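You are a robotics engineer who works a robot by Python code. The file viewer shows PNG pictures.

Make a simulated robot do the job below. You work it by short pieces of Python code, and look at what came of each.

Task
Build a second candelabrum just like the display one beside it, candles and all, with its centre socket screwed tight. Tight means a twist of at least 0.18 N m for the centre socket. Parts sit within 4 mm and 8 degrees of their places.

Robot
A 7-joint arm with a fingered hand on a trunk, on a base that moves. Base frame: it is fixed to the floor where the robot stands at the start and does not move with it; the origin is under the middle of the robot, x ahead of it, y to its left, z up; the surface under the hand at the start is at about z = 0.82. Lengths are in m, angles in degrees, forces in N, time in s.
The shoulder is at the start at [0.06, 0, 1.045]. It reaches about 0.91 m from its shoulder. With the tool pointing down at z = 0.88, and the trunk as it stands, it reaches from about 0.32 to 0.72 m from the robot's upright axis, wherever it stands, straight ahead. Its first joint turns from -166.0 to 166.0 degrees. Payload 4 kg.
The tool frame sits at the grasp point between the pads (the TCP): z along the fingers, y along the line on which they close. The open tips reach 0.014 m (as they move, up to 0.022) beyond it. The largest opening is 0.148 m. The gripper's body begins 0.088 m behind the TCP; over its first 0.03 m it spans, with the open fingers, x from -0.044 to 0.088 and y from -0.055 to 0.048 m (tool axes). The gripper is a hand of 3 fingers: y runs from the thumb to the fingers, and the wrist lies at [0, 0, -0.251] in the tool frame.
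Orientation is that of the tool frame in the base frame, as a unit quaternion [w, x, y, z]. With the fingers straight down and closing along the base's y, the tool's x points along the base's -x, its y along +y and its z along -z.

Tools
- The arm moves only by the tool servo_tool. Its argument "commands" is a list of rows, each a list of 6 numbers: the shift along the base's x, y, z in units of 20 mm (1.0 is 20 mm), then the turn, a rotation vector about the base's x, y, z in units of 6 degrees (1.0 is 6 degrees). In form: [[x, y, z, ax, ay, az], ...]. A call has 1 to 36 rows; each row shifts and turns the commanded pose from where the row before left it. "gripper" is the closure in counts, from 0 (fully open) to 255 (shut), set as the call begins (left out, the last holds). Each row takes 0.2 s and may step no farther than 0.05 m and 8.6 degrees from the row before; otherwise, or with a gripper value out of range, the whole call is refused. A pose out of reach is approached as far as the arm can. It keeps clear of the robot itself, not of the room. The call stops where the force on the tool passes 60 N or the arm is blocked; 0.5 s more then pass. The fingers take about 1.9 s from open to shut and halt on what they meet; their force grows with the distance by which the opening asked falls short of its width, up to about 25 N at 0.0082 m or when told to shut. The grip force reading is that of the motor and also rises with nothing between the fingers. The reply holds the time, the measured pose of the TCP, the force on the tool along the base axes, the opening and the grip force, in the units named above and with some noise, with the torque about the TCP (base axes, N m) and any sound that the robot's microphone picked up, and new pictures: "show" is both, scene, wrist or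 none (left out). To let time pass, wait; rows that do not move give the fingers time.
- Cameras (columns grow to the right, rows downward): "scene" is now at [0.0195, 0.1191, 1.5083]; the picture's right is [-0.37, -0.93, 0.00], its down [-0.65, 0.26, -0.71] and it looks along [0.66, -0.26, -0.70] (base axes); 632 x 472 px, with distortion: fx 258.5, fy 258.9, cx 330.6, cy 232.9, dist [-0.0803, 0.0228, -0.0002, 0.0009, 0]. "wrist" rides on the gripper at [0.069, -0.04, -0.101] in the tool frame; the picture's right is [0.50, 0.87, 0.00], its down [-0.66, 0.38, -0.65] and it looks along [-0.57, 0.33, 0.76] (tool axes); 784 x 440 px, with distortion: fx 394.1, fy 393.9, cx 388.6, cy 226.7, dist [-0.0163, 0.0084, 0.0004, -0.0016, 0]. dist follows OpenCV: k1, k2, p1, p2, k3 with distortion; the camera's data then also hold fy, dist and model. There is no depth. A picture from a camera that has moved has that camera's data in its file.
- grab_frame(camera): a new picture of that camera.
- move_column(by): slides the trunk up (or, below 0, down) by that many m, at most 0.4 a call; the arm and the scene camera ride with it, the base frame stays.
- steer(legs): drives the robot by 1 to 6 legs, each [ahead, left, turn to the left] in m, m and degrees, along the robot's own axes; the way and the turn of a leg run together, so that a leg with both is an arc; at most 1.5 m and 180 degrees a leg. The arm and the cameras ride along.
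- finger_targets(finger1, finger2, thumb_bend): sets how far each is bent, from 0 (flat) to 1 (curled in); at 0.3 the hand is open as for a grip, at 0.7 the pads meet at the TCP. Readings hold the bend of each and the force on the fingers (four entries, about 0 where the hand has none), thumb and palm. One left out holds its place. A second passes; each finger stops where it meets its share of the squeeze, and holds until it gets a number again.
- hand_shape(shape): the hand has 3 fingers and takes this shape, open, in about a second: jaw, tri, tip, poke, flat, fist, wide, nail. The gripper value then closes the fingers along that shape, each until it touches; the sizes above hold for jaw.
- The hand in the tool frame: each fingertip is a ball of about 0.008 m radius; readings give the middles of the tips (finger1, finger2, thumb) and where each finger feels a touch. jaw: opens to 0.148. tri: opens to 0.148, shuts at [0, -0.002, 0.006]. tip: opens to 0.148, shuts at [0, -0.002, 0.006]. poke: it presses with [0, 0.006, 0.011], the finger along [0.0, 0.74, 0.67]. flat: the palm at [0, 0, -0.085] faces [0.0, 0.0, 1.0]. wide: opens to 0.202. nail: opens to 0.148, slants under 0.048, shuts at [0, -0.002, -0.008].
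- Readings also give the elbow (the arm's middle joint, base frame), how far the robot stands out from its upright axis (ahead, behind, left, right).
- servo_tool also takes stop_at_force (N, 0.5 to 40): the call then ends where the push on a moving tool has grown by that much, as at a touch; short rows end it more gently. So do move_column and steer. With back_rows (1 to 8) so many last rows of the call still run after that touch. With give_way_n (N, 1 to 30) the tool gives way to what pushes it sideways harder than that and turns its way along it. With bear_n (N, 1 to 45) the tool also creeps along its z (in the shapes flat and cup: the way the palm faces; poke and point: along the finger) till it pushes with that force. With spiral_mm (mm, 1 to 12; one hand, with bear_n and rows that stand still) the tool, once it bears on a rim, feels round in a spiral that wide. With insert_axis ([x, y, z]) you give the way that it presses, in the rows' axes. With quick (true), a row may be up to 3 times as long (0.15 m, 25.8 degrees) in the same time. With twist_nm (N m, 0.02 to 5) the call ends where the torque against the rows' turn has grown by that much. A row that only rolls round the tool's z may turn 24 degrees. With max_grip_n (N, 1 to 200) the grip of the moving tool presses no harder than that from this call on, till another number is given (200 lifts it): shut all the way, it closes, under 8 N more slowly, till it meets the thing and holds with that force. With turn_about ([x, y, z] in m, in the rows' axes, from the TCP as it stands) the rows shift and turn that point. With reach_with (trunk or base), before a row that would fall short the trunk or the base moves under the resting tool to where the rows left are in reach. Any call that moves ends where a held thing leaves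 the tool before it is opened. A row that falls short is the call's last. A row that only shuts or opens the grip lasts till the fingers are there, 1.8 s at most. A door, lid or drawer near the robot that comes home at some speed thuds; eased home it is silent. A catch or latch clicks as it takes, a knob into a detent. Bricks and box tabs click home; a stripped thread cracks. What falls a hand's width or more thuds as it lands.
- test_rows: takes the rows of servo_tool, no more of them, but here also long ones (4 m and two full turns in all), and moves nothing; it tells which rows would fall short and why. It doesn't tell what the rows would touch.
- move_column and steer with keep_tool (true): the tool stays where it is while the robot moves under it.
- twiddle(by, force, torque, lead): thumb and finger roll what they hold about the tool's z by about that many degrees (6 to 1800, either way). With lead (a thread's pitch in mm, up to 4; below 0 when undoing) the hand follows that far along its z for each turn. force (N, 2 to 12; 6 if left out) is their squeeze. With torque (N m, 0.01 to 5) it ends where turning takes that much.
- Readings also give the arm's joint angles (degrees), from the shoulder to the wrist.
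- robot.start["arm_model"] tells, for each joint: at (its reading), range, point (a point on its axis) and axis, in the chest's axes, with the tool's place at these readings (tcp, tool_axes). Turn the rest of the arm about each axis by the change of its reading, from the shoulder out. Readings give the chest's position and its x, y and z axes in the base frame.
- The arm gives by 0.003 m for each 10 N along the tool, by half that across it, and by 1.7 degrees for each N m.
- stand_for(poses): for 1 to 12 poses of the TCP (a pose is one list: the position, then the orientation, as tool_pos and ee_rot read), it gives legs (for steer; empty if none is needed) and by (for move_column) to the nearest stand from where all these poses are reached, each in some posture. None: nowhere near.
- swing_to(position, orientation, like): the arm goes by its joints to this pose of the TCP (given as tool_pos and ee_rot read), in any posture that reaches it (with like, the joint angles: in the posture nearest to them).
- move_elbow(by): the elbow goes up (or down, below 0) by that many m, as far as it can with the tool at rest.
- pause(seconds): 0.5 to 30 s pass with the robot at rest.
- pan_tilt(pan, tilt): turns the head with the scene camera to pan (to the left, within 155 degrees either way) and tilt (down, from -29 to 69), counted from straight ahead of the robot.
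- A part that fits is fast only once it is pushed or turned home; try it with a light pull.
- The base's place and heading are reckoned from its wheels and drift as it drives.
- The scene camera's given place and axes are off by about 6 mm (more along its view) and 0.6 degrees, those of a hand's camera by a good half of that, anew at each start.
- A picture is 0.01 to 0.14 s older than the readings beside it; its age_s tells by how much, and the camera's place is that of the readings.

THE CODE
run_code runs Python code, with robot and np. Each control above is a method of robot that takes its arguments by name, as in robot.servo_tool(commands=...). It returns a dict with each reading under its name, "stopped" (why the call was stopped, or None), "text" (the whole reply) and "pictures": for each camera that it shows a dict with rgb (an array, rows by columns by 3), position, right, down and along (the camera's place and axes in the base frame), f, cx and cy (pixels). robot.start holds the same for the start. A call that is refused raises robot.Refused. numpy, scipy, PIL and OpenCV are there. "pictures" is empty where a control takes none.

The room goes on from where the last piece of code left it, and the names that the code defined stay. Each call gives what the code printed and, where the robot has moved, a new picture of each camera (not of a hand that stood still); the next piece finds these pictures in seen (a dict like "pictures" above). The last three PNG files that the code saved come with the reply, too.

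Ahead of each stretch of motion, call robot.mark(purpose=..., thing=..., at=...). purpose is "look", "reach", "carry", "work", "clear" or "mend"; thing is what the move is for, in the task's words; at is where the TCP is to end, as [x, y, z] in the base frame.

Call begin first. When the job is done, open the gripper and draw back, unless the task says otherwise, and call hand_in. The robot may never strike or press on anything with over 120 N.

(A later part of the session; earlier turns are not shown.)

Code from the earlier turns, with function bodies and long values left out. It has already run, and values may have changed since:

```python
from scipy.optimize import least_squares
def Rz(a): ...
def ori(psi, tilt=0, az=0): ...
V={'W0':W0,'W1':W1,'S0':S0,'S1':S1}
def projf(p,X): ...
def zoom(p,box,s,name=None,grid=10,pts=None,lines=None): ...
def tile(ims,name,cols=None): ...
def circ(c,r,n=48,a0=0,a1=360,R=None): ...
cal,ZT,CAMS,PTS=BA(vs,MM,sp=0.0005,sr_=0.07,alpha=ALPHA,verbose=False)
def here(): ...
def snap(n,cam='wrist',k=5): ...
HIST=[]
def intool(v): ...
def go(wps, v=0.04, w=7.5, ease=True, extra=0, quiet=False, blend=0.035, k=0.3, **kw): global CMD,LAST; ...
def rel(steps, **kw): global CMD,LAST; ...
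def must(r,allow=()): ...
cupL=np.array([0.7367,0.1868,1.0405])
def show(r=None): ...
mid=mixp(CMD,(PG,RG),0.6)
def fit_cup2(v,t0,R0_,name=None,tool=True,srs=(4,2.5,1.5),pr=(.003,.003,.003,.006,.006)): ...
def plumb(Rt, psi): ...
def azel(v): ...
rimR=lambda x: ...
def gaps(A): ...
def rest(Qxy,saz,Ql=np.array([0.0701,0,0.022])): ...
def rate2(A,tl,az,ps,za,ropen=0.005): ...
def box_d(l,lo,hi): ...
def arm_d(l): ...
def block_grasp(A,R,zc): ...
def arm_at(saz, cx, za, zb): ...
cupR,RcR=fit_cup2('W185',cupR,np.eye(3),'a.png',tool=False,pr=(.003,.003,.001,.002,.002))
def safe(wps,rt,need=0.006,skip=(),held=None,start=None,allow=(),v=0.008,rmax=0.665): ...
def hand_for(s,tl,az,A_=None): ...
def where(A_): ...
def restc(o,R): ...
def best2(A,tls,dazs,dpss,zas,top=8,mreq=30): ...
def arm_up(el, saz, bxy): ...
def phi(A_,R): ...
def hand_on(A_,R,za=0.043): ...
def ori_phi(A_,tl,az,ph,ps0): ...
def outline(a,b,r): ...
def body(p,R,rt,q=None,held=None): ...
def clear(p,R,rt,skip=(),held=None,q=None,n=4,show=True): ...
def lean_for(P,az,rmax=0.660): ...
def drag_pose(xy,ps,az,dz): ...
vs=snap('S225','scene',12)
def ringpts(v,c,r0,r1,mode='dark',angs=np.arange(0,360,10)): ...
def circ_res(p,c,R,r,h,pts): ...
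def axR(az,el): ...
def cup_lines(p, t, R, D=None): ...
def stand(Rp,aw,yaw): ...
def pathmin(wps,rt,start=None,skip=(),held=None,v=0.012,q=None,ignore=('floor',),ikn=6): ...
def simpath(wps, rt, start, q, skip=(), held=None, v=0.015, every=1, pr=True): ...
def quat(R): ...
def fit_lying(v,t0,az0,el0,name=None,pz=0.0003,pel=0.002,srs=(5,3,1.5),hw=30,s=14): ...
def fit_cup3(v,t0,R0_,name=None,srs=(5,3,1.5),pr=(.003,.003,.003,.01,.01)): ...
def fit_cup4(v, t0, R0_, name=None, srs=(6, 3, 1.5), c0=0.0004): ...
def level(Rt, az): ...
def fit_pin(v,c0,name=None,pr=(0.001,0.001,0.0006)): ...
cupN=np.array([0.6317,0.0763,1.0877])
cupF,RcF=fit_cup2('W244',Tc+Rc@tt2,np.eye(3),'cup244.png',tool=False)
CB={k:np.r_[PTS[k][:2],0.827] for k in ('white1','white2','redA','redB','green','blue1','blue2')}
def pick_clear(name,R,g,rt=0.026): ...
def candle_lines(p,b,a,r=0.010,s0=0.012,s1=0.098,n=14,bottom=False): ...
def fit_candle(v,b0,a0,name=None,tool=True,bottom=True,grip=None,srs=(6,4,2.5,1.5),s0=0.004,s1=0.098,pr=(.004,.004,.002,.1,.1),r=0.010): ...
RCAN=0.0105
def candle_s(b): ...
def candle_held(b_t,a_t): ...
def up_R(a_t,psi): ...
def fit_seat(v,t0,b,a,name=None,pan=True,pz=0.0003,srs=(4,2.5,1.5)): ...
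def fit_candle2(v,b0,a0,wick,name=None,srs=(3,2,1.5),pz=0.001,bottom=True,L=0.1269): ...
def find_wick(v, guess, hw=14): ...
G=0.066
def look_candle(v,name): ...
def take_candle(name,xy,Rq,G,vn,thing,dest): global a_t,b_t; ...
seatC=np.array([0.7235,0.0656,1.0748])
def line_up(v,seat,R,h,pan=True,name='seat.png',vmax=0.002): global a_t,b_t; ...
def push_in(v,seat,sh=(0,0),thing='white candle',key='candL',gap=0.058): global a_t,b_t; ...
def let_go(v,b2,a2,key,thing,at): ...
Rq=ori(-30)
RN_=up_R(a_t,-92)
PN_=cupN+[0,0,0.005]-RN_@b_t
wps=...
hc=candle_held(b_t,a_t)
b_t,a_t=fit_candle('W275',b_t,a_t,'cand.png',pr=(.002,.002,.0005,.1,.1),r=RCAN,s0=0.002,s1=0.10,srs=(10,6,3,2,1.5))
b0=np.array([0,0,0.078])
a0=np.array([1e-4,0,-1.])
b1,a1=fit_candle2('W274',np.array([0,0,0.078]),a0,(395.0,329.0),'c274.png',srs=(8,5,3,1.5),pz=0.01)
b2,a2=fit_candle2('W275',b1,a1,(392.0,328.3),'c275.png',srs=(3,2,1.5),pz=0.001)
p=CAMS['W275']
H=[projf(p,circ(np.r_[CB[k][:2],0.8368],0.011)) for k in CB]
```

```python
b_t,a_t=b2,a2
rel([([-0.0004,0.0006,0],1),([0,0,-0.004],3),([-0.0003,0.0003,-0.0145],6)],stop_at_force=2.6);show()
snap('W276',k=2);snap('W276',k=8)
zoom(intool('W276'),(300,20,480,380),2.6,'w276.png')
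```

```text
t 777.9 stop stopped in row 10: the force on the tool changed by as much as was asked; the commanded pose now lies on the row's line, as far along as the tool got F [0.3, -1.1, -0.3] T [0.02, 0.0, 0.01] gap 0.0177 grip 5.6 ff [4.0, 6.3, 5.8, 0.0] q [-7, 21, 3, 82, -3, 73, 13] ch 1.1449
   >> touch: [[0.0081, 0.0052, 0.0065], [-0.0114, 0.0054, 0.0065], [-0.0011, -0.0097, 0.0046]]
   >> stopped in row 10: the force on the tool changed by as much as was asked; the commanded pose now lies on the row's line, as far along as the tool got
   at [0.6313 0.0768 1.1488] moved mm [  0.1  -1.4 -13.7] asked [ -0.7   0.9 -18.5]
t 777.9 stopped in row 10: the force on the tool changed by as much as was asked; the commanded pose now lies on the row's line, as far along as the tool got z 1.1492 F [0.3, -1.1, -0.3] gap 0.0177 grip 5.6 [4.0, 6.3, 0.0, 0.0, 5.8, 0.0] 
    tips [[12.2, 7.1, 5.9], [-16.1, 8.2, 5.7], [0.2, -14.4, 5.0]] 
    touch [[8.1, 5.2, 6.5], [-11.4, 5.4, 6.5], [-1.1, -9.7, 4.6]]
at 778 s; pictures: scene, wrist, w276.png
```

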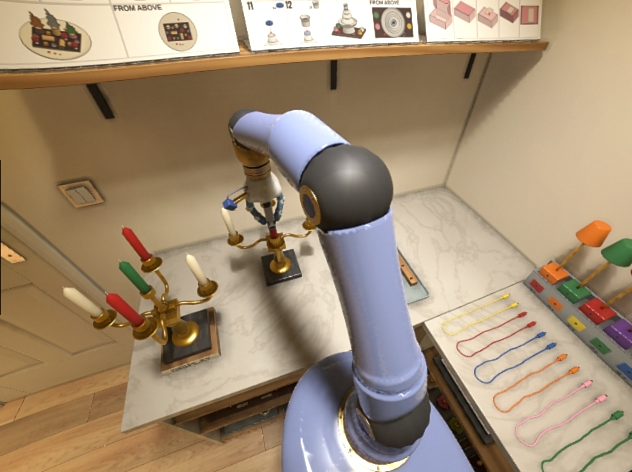

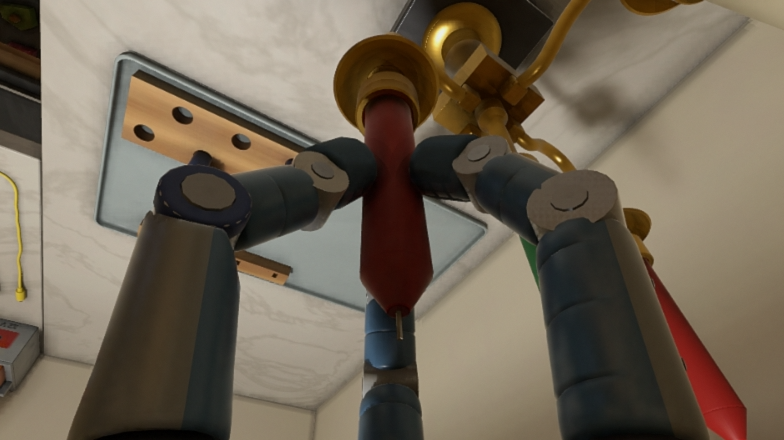

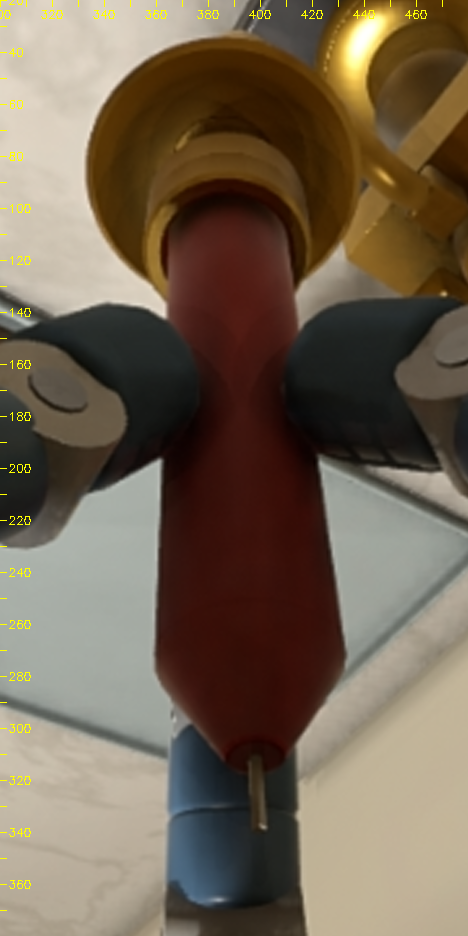

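```python
b2,a2=fit_candle2('W276',b_t,a_t,(400.7,338.0),None,srs=(8,5,3,1.5),pz=0.005,bottom=False)
Tc,Rc=V['W276']['tcp'],V['W276']['R'];dep=cupN[2]-(Tc+Rc@b2)[2];print('depth',dep)
if dep>0.013:
    p0,Ra=here();X1=p0+0.05*np.array([np.cos(np.radians(178)),np.sin(np.radians(178)),0])+[0,0,0.025]
    let_go('W277',b2,a2,'candN','red candle',X1)
    zoom(intool('W277'),(300,20,480,380),2.6,'w277.png')
```

```text
candle bottom [ 1.8 -4.9 78.5] axis [-0.056  0.081 -0.995] at tips [-2.3  1. ] | world [0.6296 0.0766 1.0701] (-38, 87) med 0.26 wick res [-0.2  0. ]
depth 0.017581706039851763
released: gap 0.0572 F [-0.2, 0.2, 0.3]
   candle bottom [-1.7 -2.1 78.8] axis [-0.027  0.02  -0.999] lean in frame 1.9 | world [0.6323 0.073  1.07  ] (-178, 89) med 0.09 n 46 sd [0.14 0.23 0.5  0.27 0.44]
at 779 s; pictures: scene, wrist, w277.png
```

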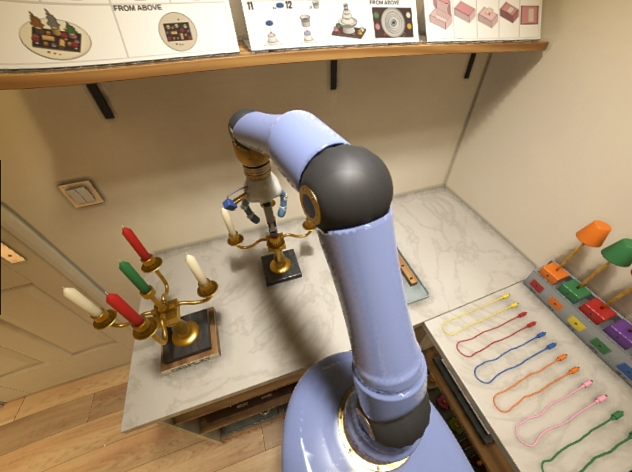

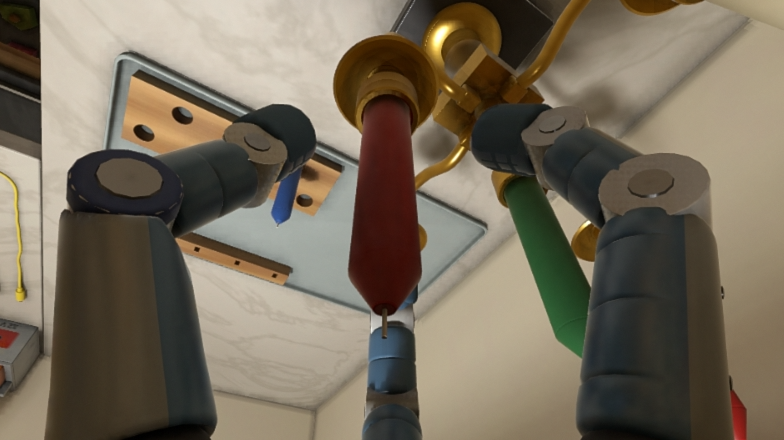

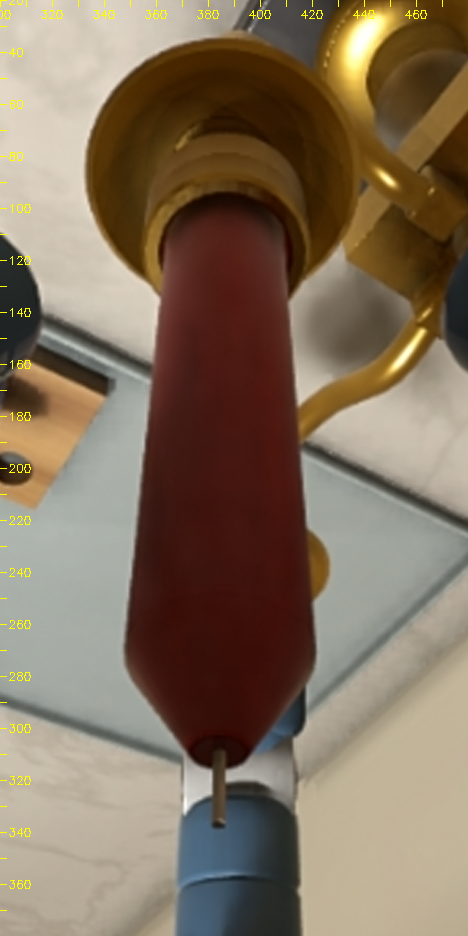

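```python
PE=np.array([0.48,-0.12,1.15]);RE=ori(8,15,38)
wps=[(X1,Ra),(np.array([0.52,0.03,1.19]),ori(-65)),(PE,RE)]
safe.blend=0.02;safe(wps[:1],0.037,need=0.009);safe(wps[1:],0.037,need=0.018,start=wps[0]);safe.blend=0.035
mid=(np.array([0.535,0.048,1.185]),ori(-75))
safe([(PE,RE)],0.082,need=0.03,start=mid)
robot.mark(purpose='clear',thing='candelabrum',at=[float(x) for x in PE])
must(go([(X1,Ra),mid],v=0.016,w=5,ease=False,quiet=True,blend=0.01))
must(go([(PE,RE)],v=0.03,w=7,gripper=0,max_grip_n=200))
snap('W278',k=8);vs=snap('S278','scene',12)
zoom(V['W278'],(180,0,620,440),2.2,'final_w.png',grid=0)
zoom(vs,(50,150,400,390),3.6,'final_s.png',grid=0)
```

```text
safe: n 7 reach 0.540 f2tip/candN 8.7@2 f2/candN 10.8@2 f1tip/candN 16.3@2 f1/candN 18.7@2 thtip/candN 24.0@0 th/candN 25.1@0 q6 74 q7 12..13
Traceback (most recent call last):
  File "code456", line 4, in <module>
    safe.blend=0.02;safe(wps[:1],0.037,need=0.009);safe(wps[1:],0.037,need=0.018,start=wps[0]);safe.blend=0.035
                    ~~~~^^^^^^^^^^^^^^^^^^^^^^^^^^
  File "code329", line 14, in safe
    if bad or mx>rmax: raise Halt('too close: %s reach %.3f'%(bad[:3],mx))
                       ^^^^^^^^^^^^^^^^^^^^^^^^^^^^^^^^^^^^^^^^^^^^^^^^^^^
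Halt: too close: [(('f2tip', 'candN'), np.float64(0.008707287984933627))] reach 0.540
at 779 s; pictures: none, as the robot has not moved
```

```python
safe.blend=0.02
best=max((pathmin([(p0+0.05*np.array([np.cos(np.radians(a)),np.sin(np.radians(a)),0])+[0,0,0.025],Ra)],0.037,start=(p0,Ra),v=0.005)[0][0],a) for a in (170,174,178,182,186,190));print(best)
a=best[1];X1=p0+0.05*np.array([np.cos(np.radians(a)),np.sin(np.radians(a)),0])+[0,0,0.025]
mid=(np.array([0.535,0.048,1.185]),ori(-75))
safe.blend=0.01;safe([(X1,Ra),mid],0.037,need=0.009);safe.blend=0.035
safe([(PE,RE)],0.082,need=0.025,start=mid)
robot.mark(purpose='clear',thing='candelabrum',at=[float(x) for x in PE])
must(go([(X1,Ra),mid],v=0.016,w=5,ease=False,quiet=True,blend=0.01))
must(go([(PE,RE)],v=0.03,w=7,gripper=0,max_grip_n=200))
snap('W278',k=8);vs=snap('S278','scene',12)
zoom(V['W278'],(180,0,620,440),2.2,'final_w.png',grid=0)
zoom(vs,(50,150,400,390),3.6,'final_s.png',grid=0)
```

```text
(np.float64(0.011493940204018787), 190)
   safe: n 14 reach 0.540 f1tip/candN 11.5@3 f2tip/candN 12.1@1 f1/candN 13.5@3 f2/candN 14.6@1 thtip/candN 23.5@0 th/candN 24.7@0 q6 76 q7 -7..12
   safe: n 29 reach 0.482 f2/candN 72.1@0 f1/candN 72.7@0 f2tip/candN 73.5@0 f1tip/candN 74.2@0 palm/candN 92.2@0 f2tip/candR 109.9@8 q6 75 q7 -134..-11
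t 784.4 stop None F [-0.2, 0.7, 0.3] T [0.01, 0.01, -0.02] gap 0.1471 grip 0.1 ff [0.0, 0.0, 0.0, 0.0] q [9, -4, -19, 117, 13, 62, -132] ch 1.1449
   at [ 0.4796 -0.1192  1.1507] err mm [-0.4  0.8  0.7] deg [-0.05 -0.06  0.  ]
at 784 s; pictures: scene, wrist, final_w.png, final_s.png
```

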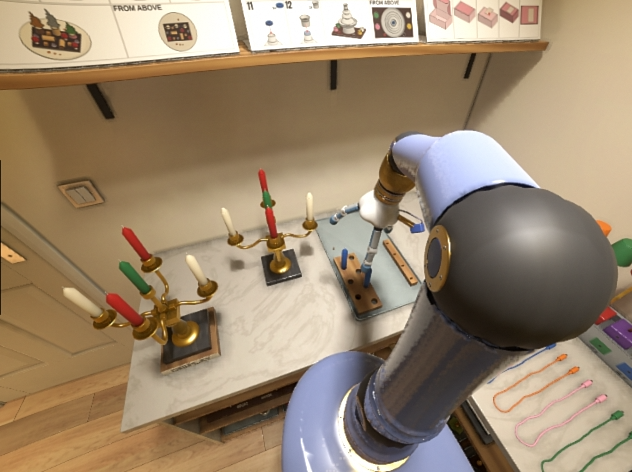

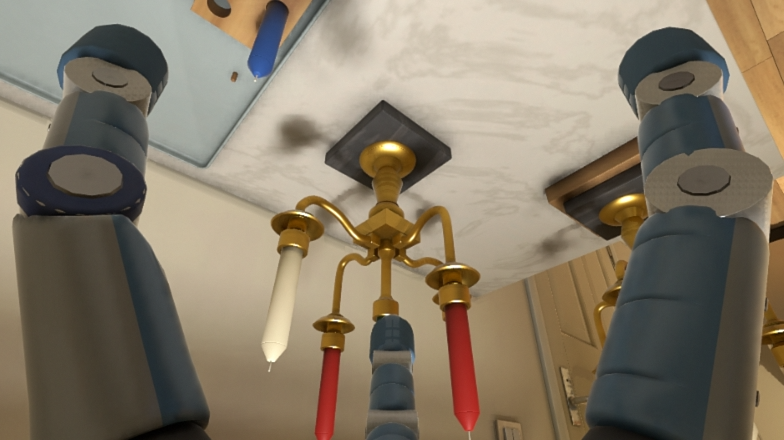

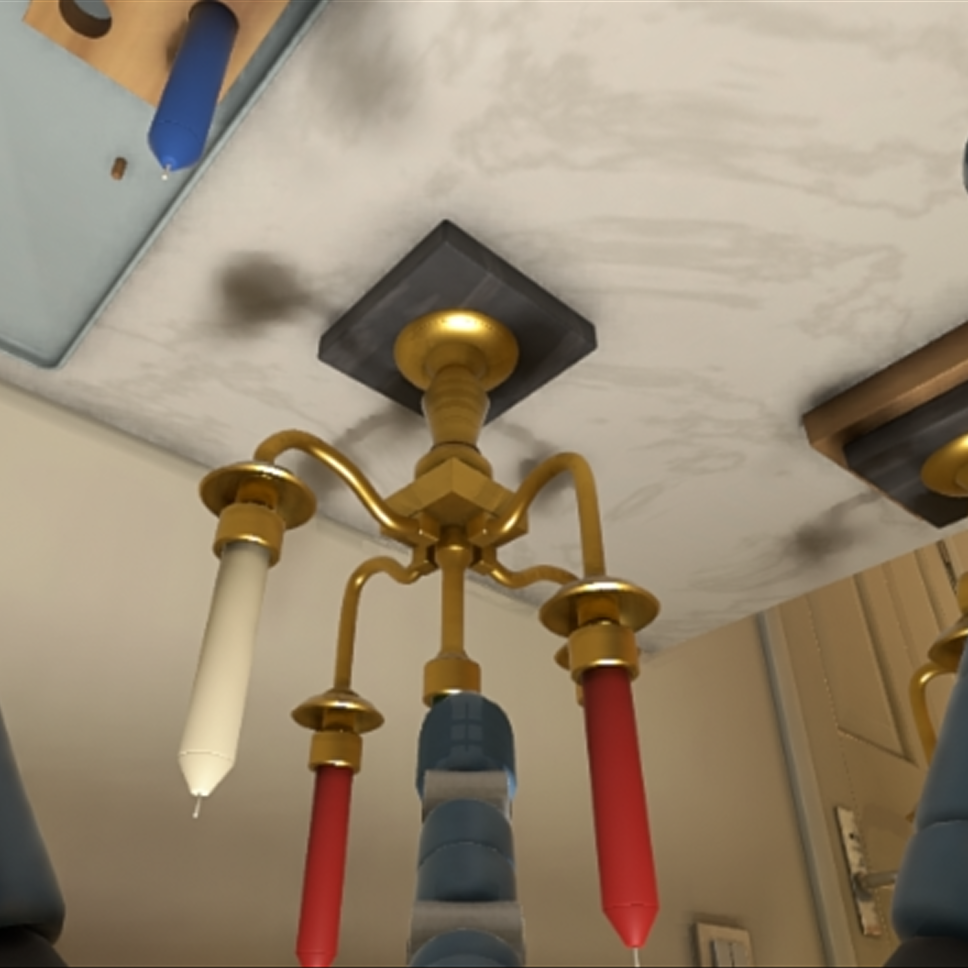

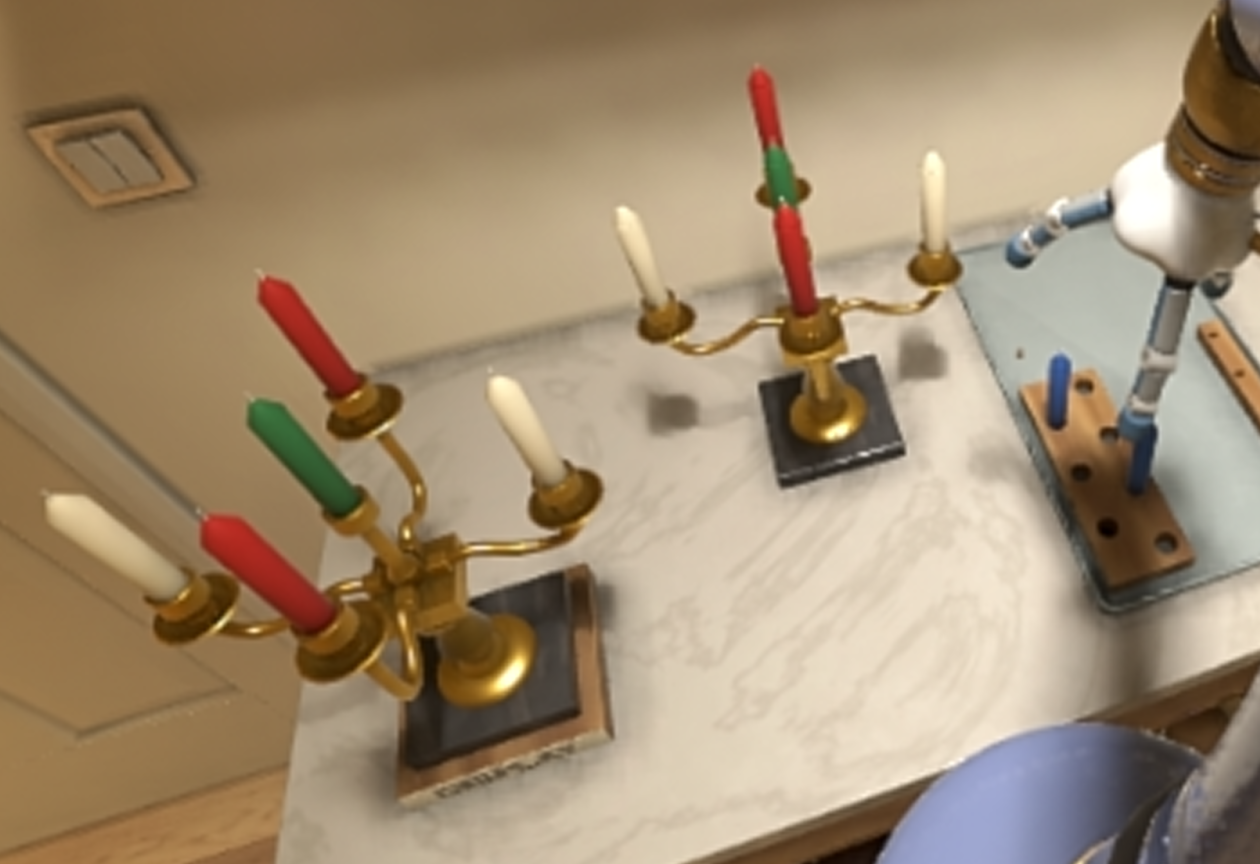

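```python
seats={'F':cupF,'N':cupN,'L':cupL,'R':cupR,'C':seatC}
wick={k:s+[0,0,-0.0172+0.1269] for k,s in seats.items()}
p=CAMS['W278']
L=[]
for k in 'FNR':
    s=seats[k];L+=[projf(p,circ(s,0.0146)),projf(p,circ(s+[0,0,-0.0354+0.0062],0.0267))]+[projf(p,l[1]) for l in candle_lines(p,s-[0,0,0.0172],np.array([0,0,1.]),r=RCAN,s0=0.02,s1=0.105)]
zoom(p,(240,170,510,440),3.6,'chk_w.png',grid=0,lines=L,pts=projf(p,np.array(list(wick.values()))))
# scene: own wicks, and the same shape laid onto the display
own=np.array(list(wick.values()));uv=projf(vs,own)+[-2.2,-2.8]
obs={'F':(50+259/3.6,150+269/3.6),'N':(50+197/3.6,150+511/3.6),'L':(50+43/3.6,150+492/3.6),'R':(50+491/3.6,150+369/3.6),'C':(50+248/3.6,150+394/3.6)}
O=np.array([obs[k] for k in seats])
def disp(x): return (own-np.r_[seatC[:2],0])@Rz(x[3]*1000).T+x[:3]
s=least_squares(lambda x:(projf(vs,disp(x))+[-2.2,-2.8]-O).ravel(),[0.57,0.41,0.02,0.0],x_scale=1e-3);print('display offset',s.x,'res px',s.fun.round(1))
pans=np.array([seats[k]+[0,0,-0.03] for k in 'FNLR']);dp=(pans-np.r_[seatC[:2],0])@Rz(s.x[3]*1000).T+s.x[:3]
zoom(vs,(50,150,340,380),4.2,'chk_s.png',grid=0,pts=np.r_[uv,projf(vs,disp(s.x))+[-2.2,-2.8]],lines=[projf(vs,circ(c,0.0267))+[-2.2,-2.8] for c in np.r_[pans,dp]])
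```

```text
display offset [0.5538 0.3972 0.0334 0.0064] res px [-0.5 -0.1  0.   0.8  0.9  0.   0.3 -0.2 -0.8 -0.6]
at 784 s; pictures: chk_w.png, chk_s.png
```

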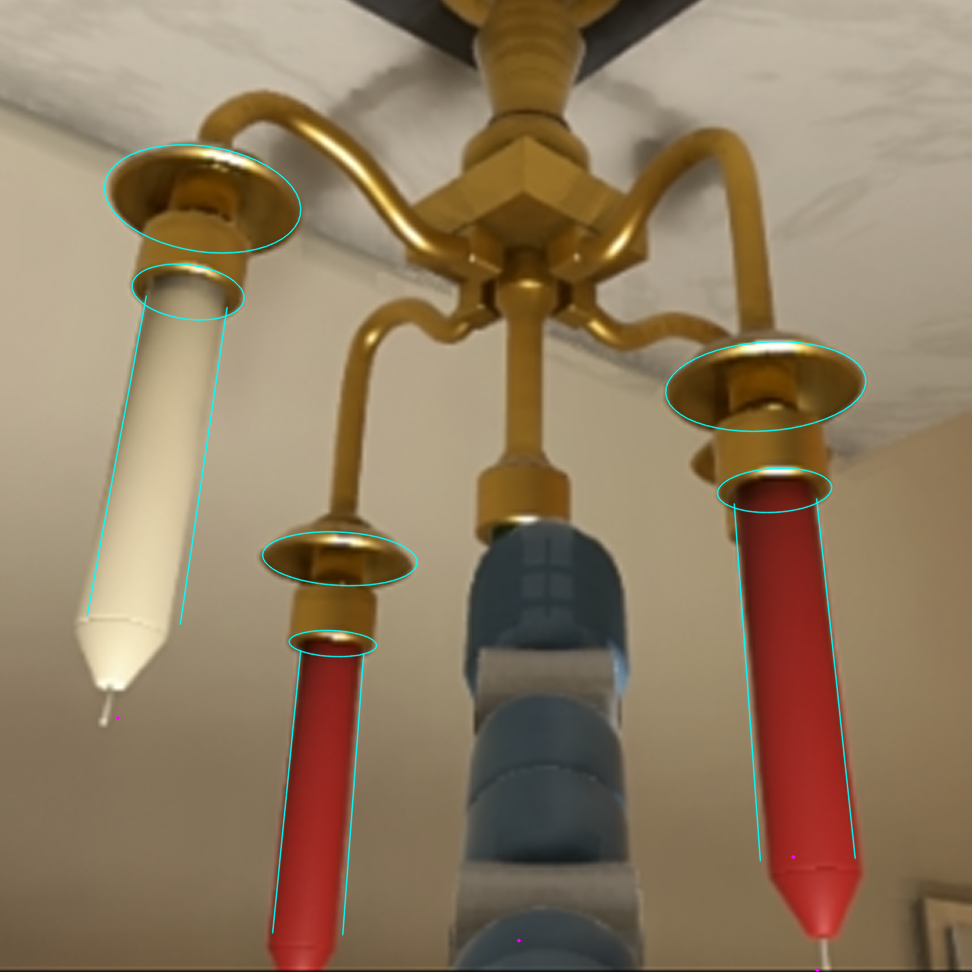

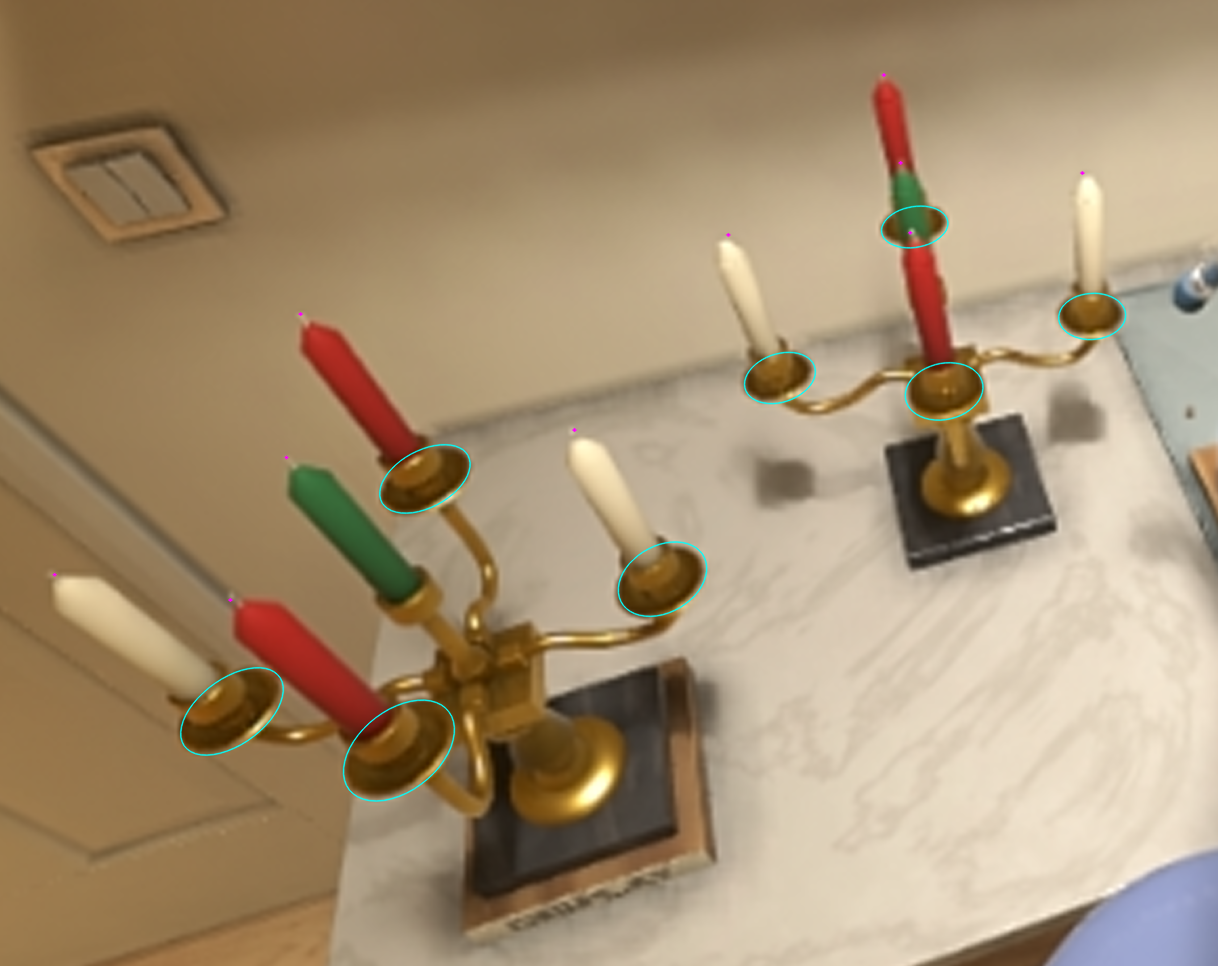

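Request:
hand_in()

```text
Handed in.
```

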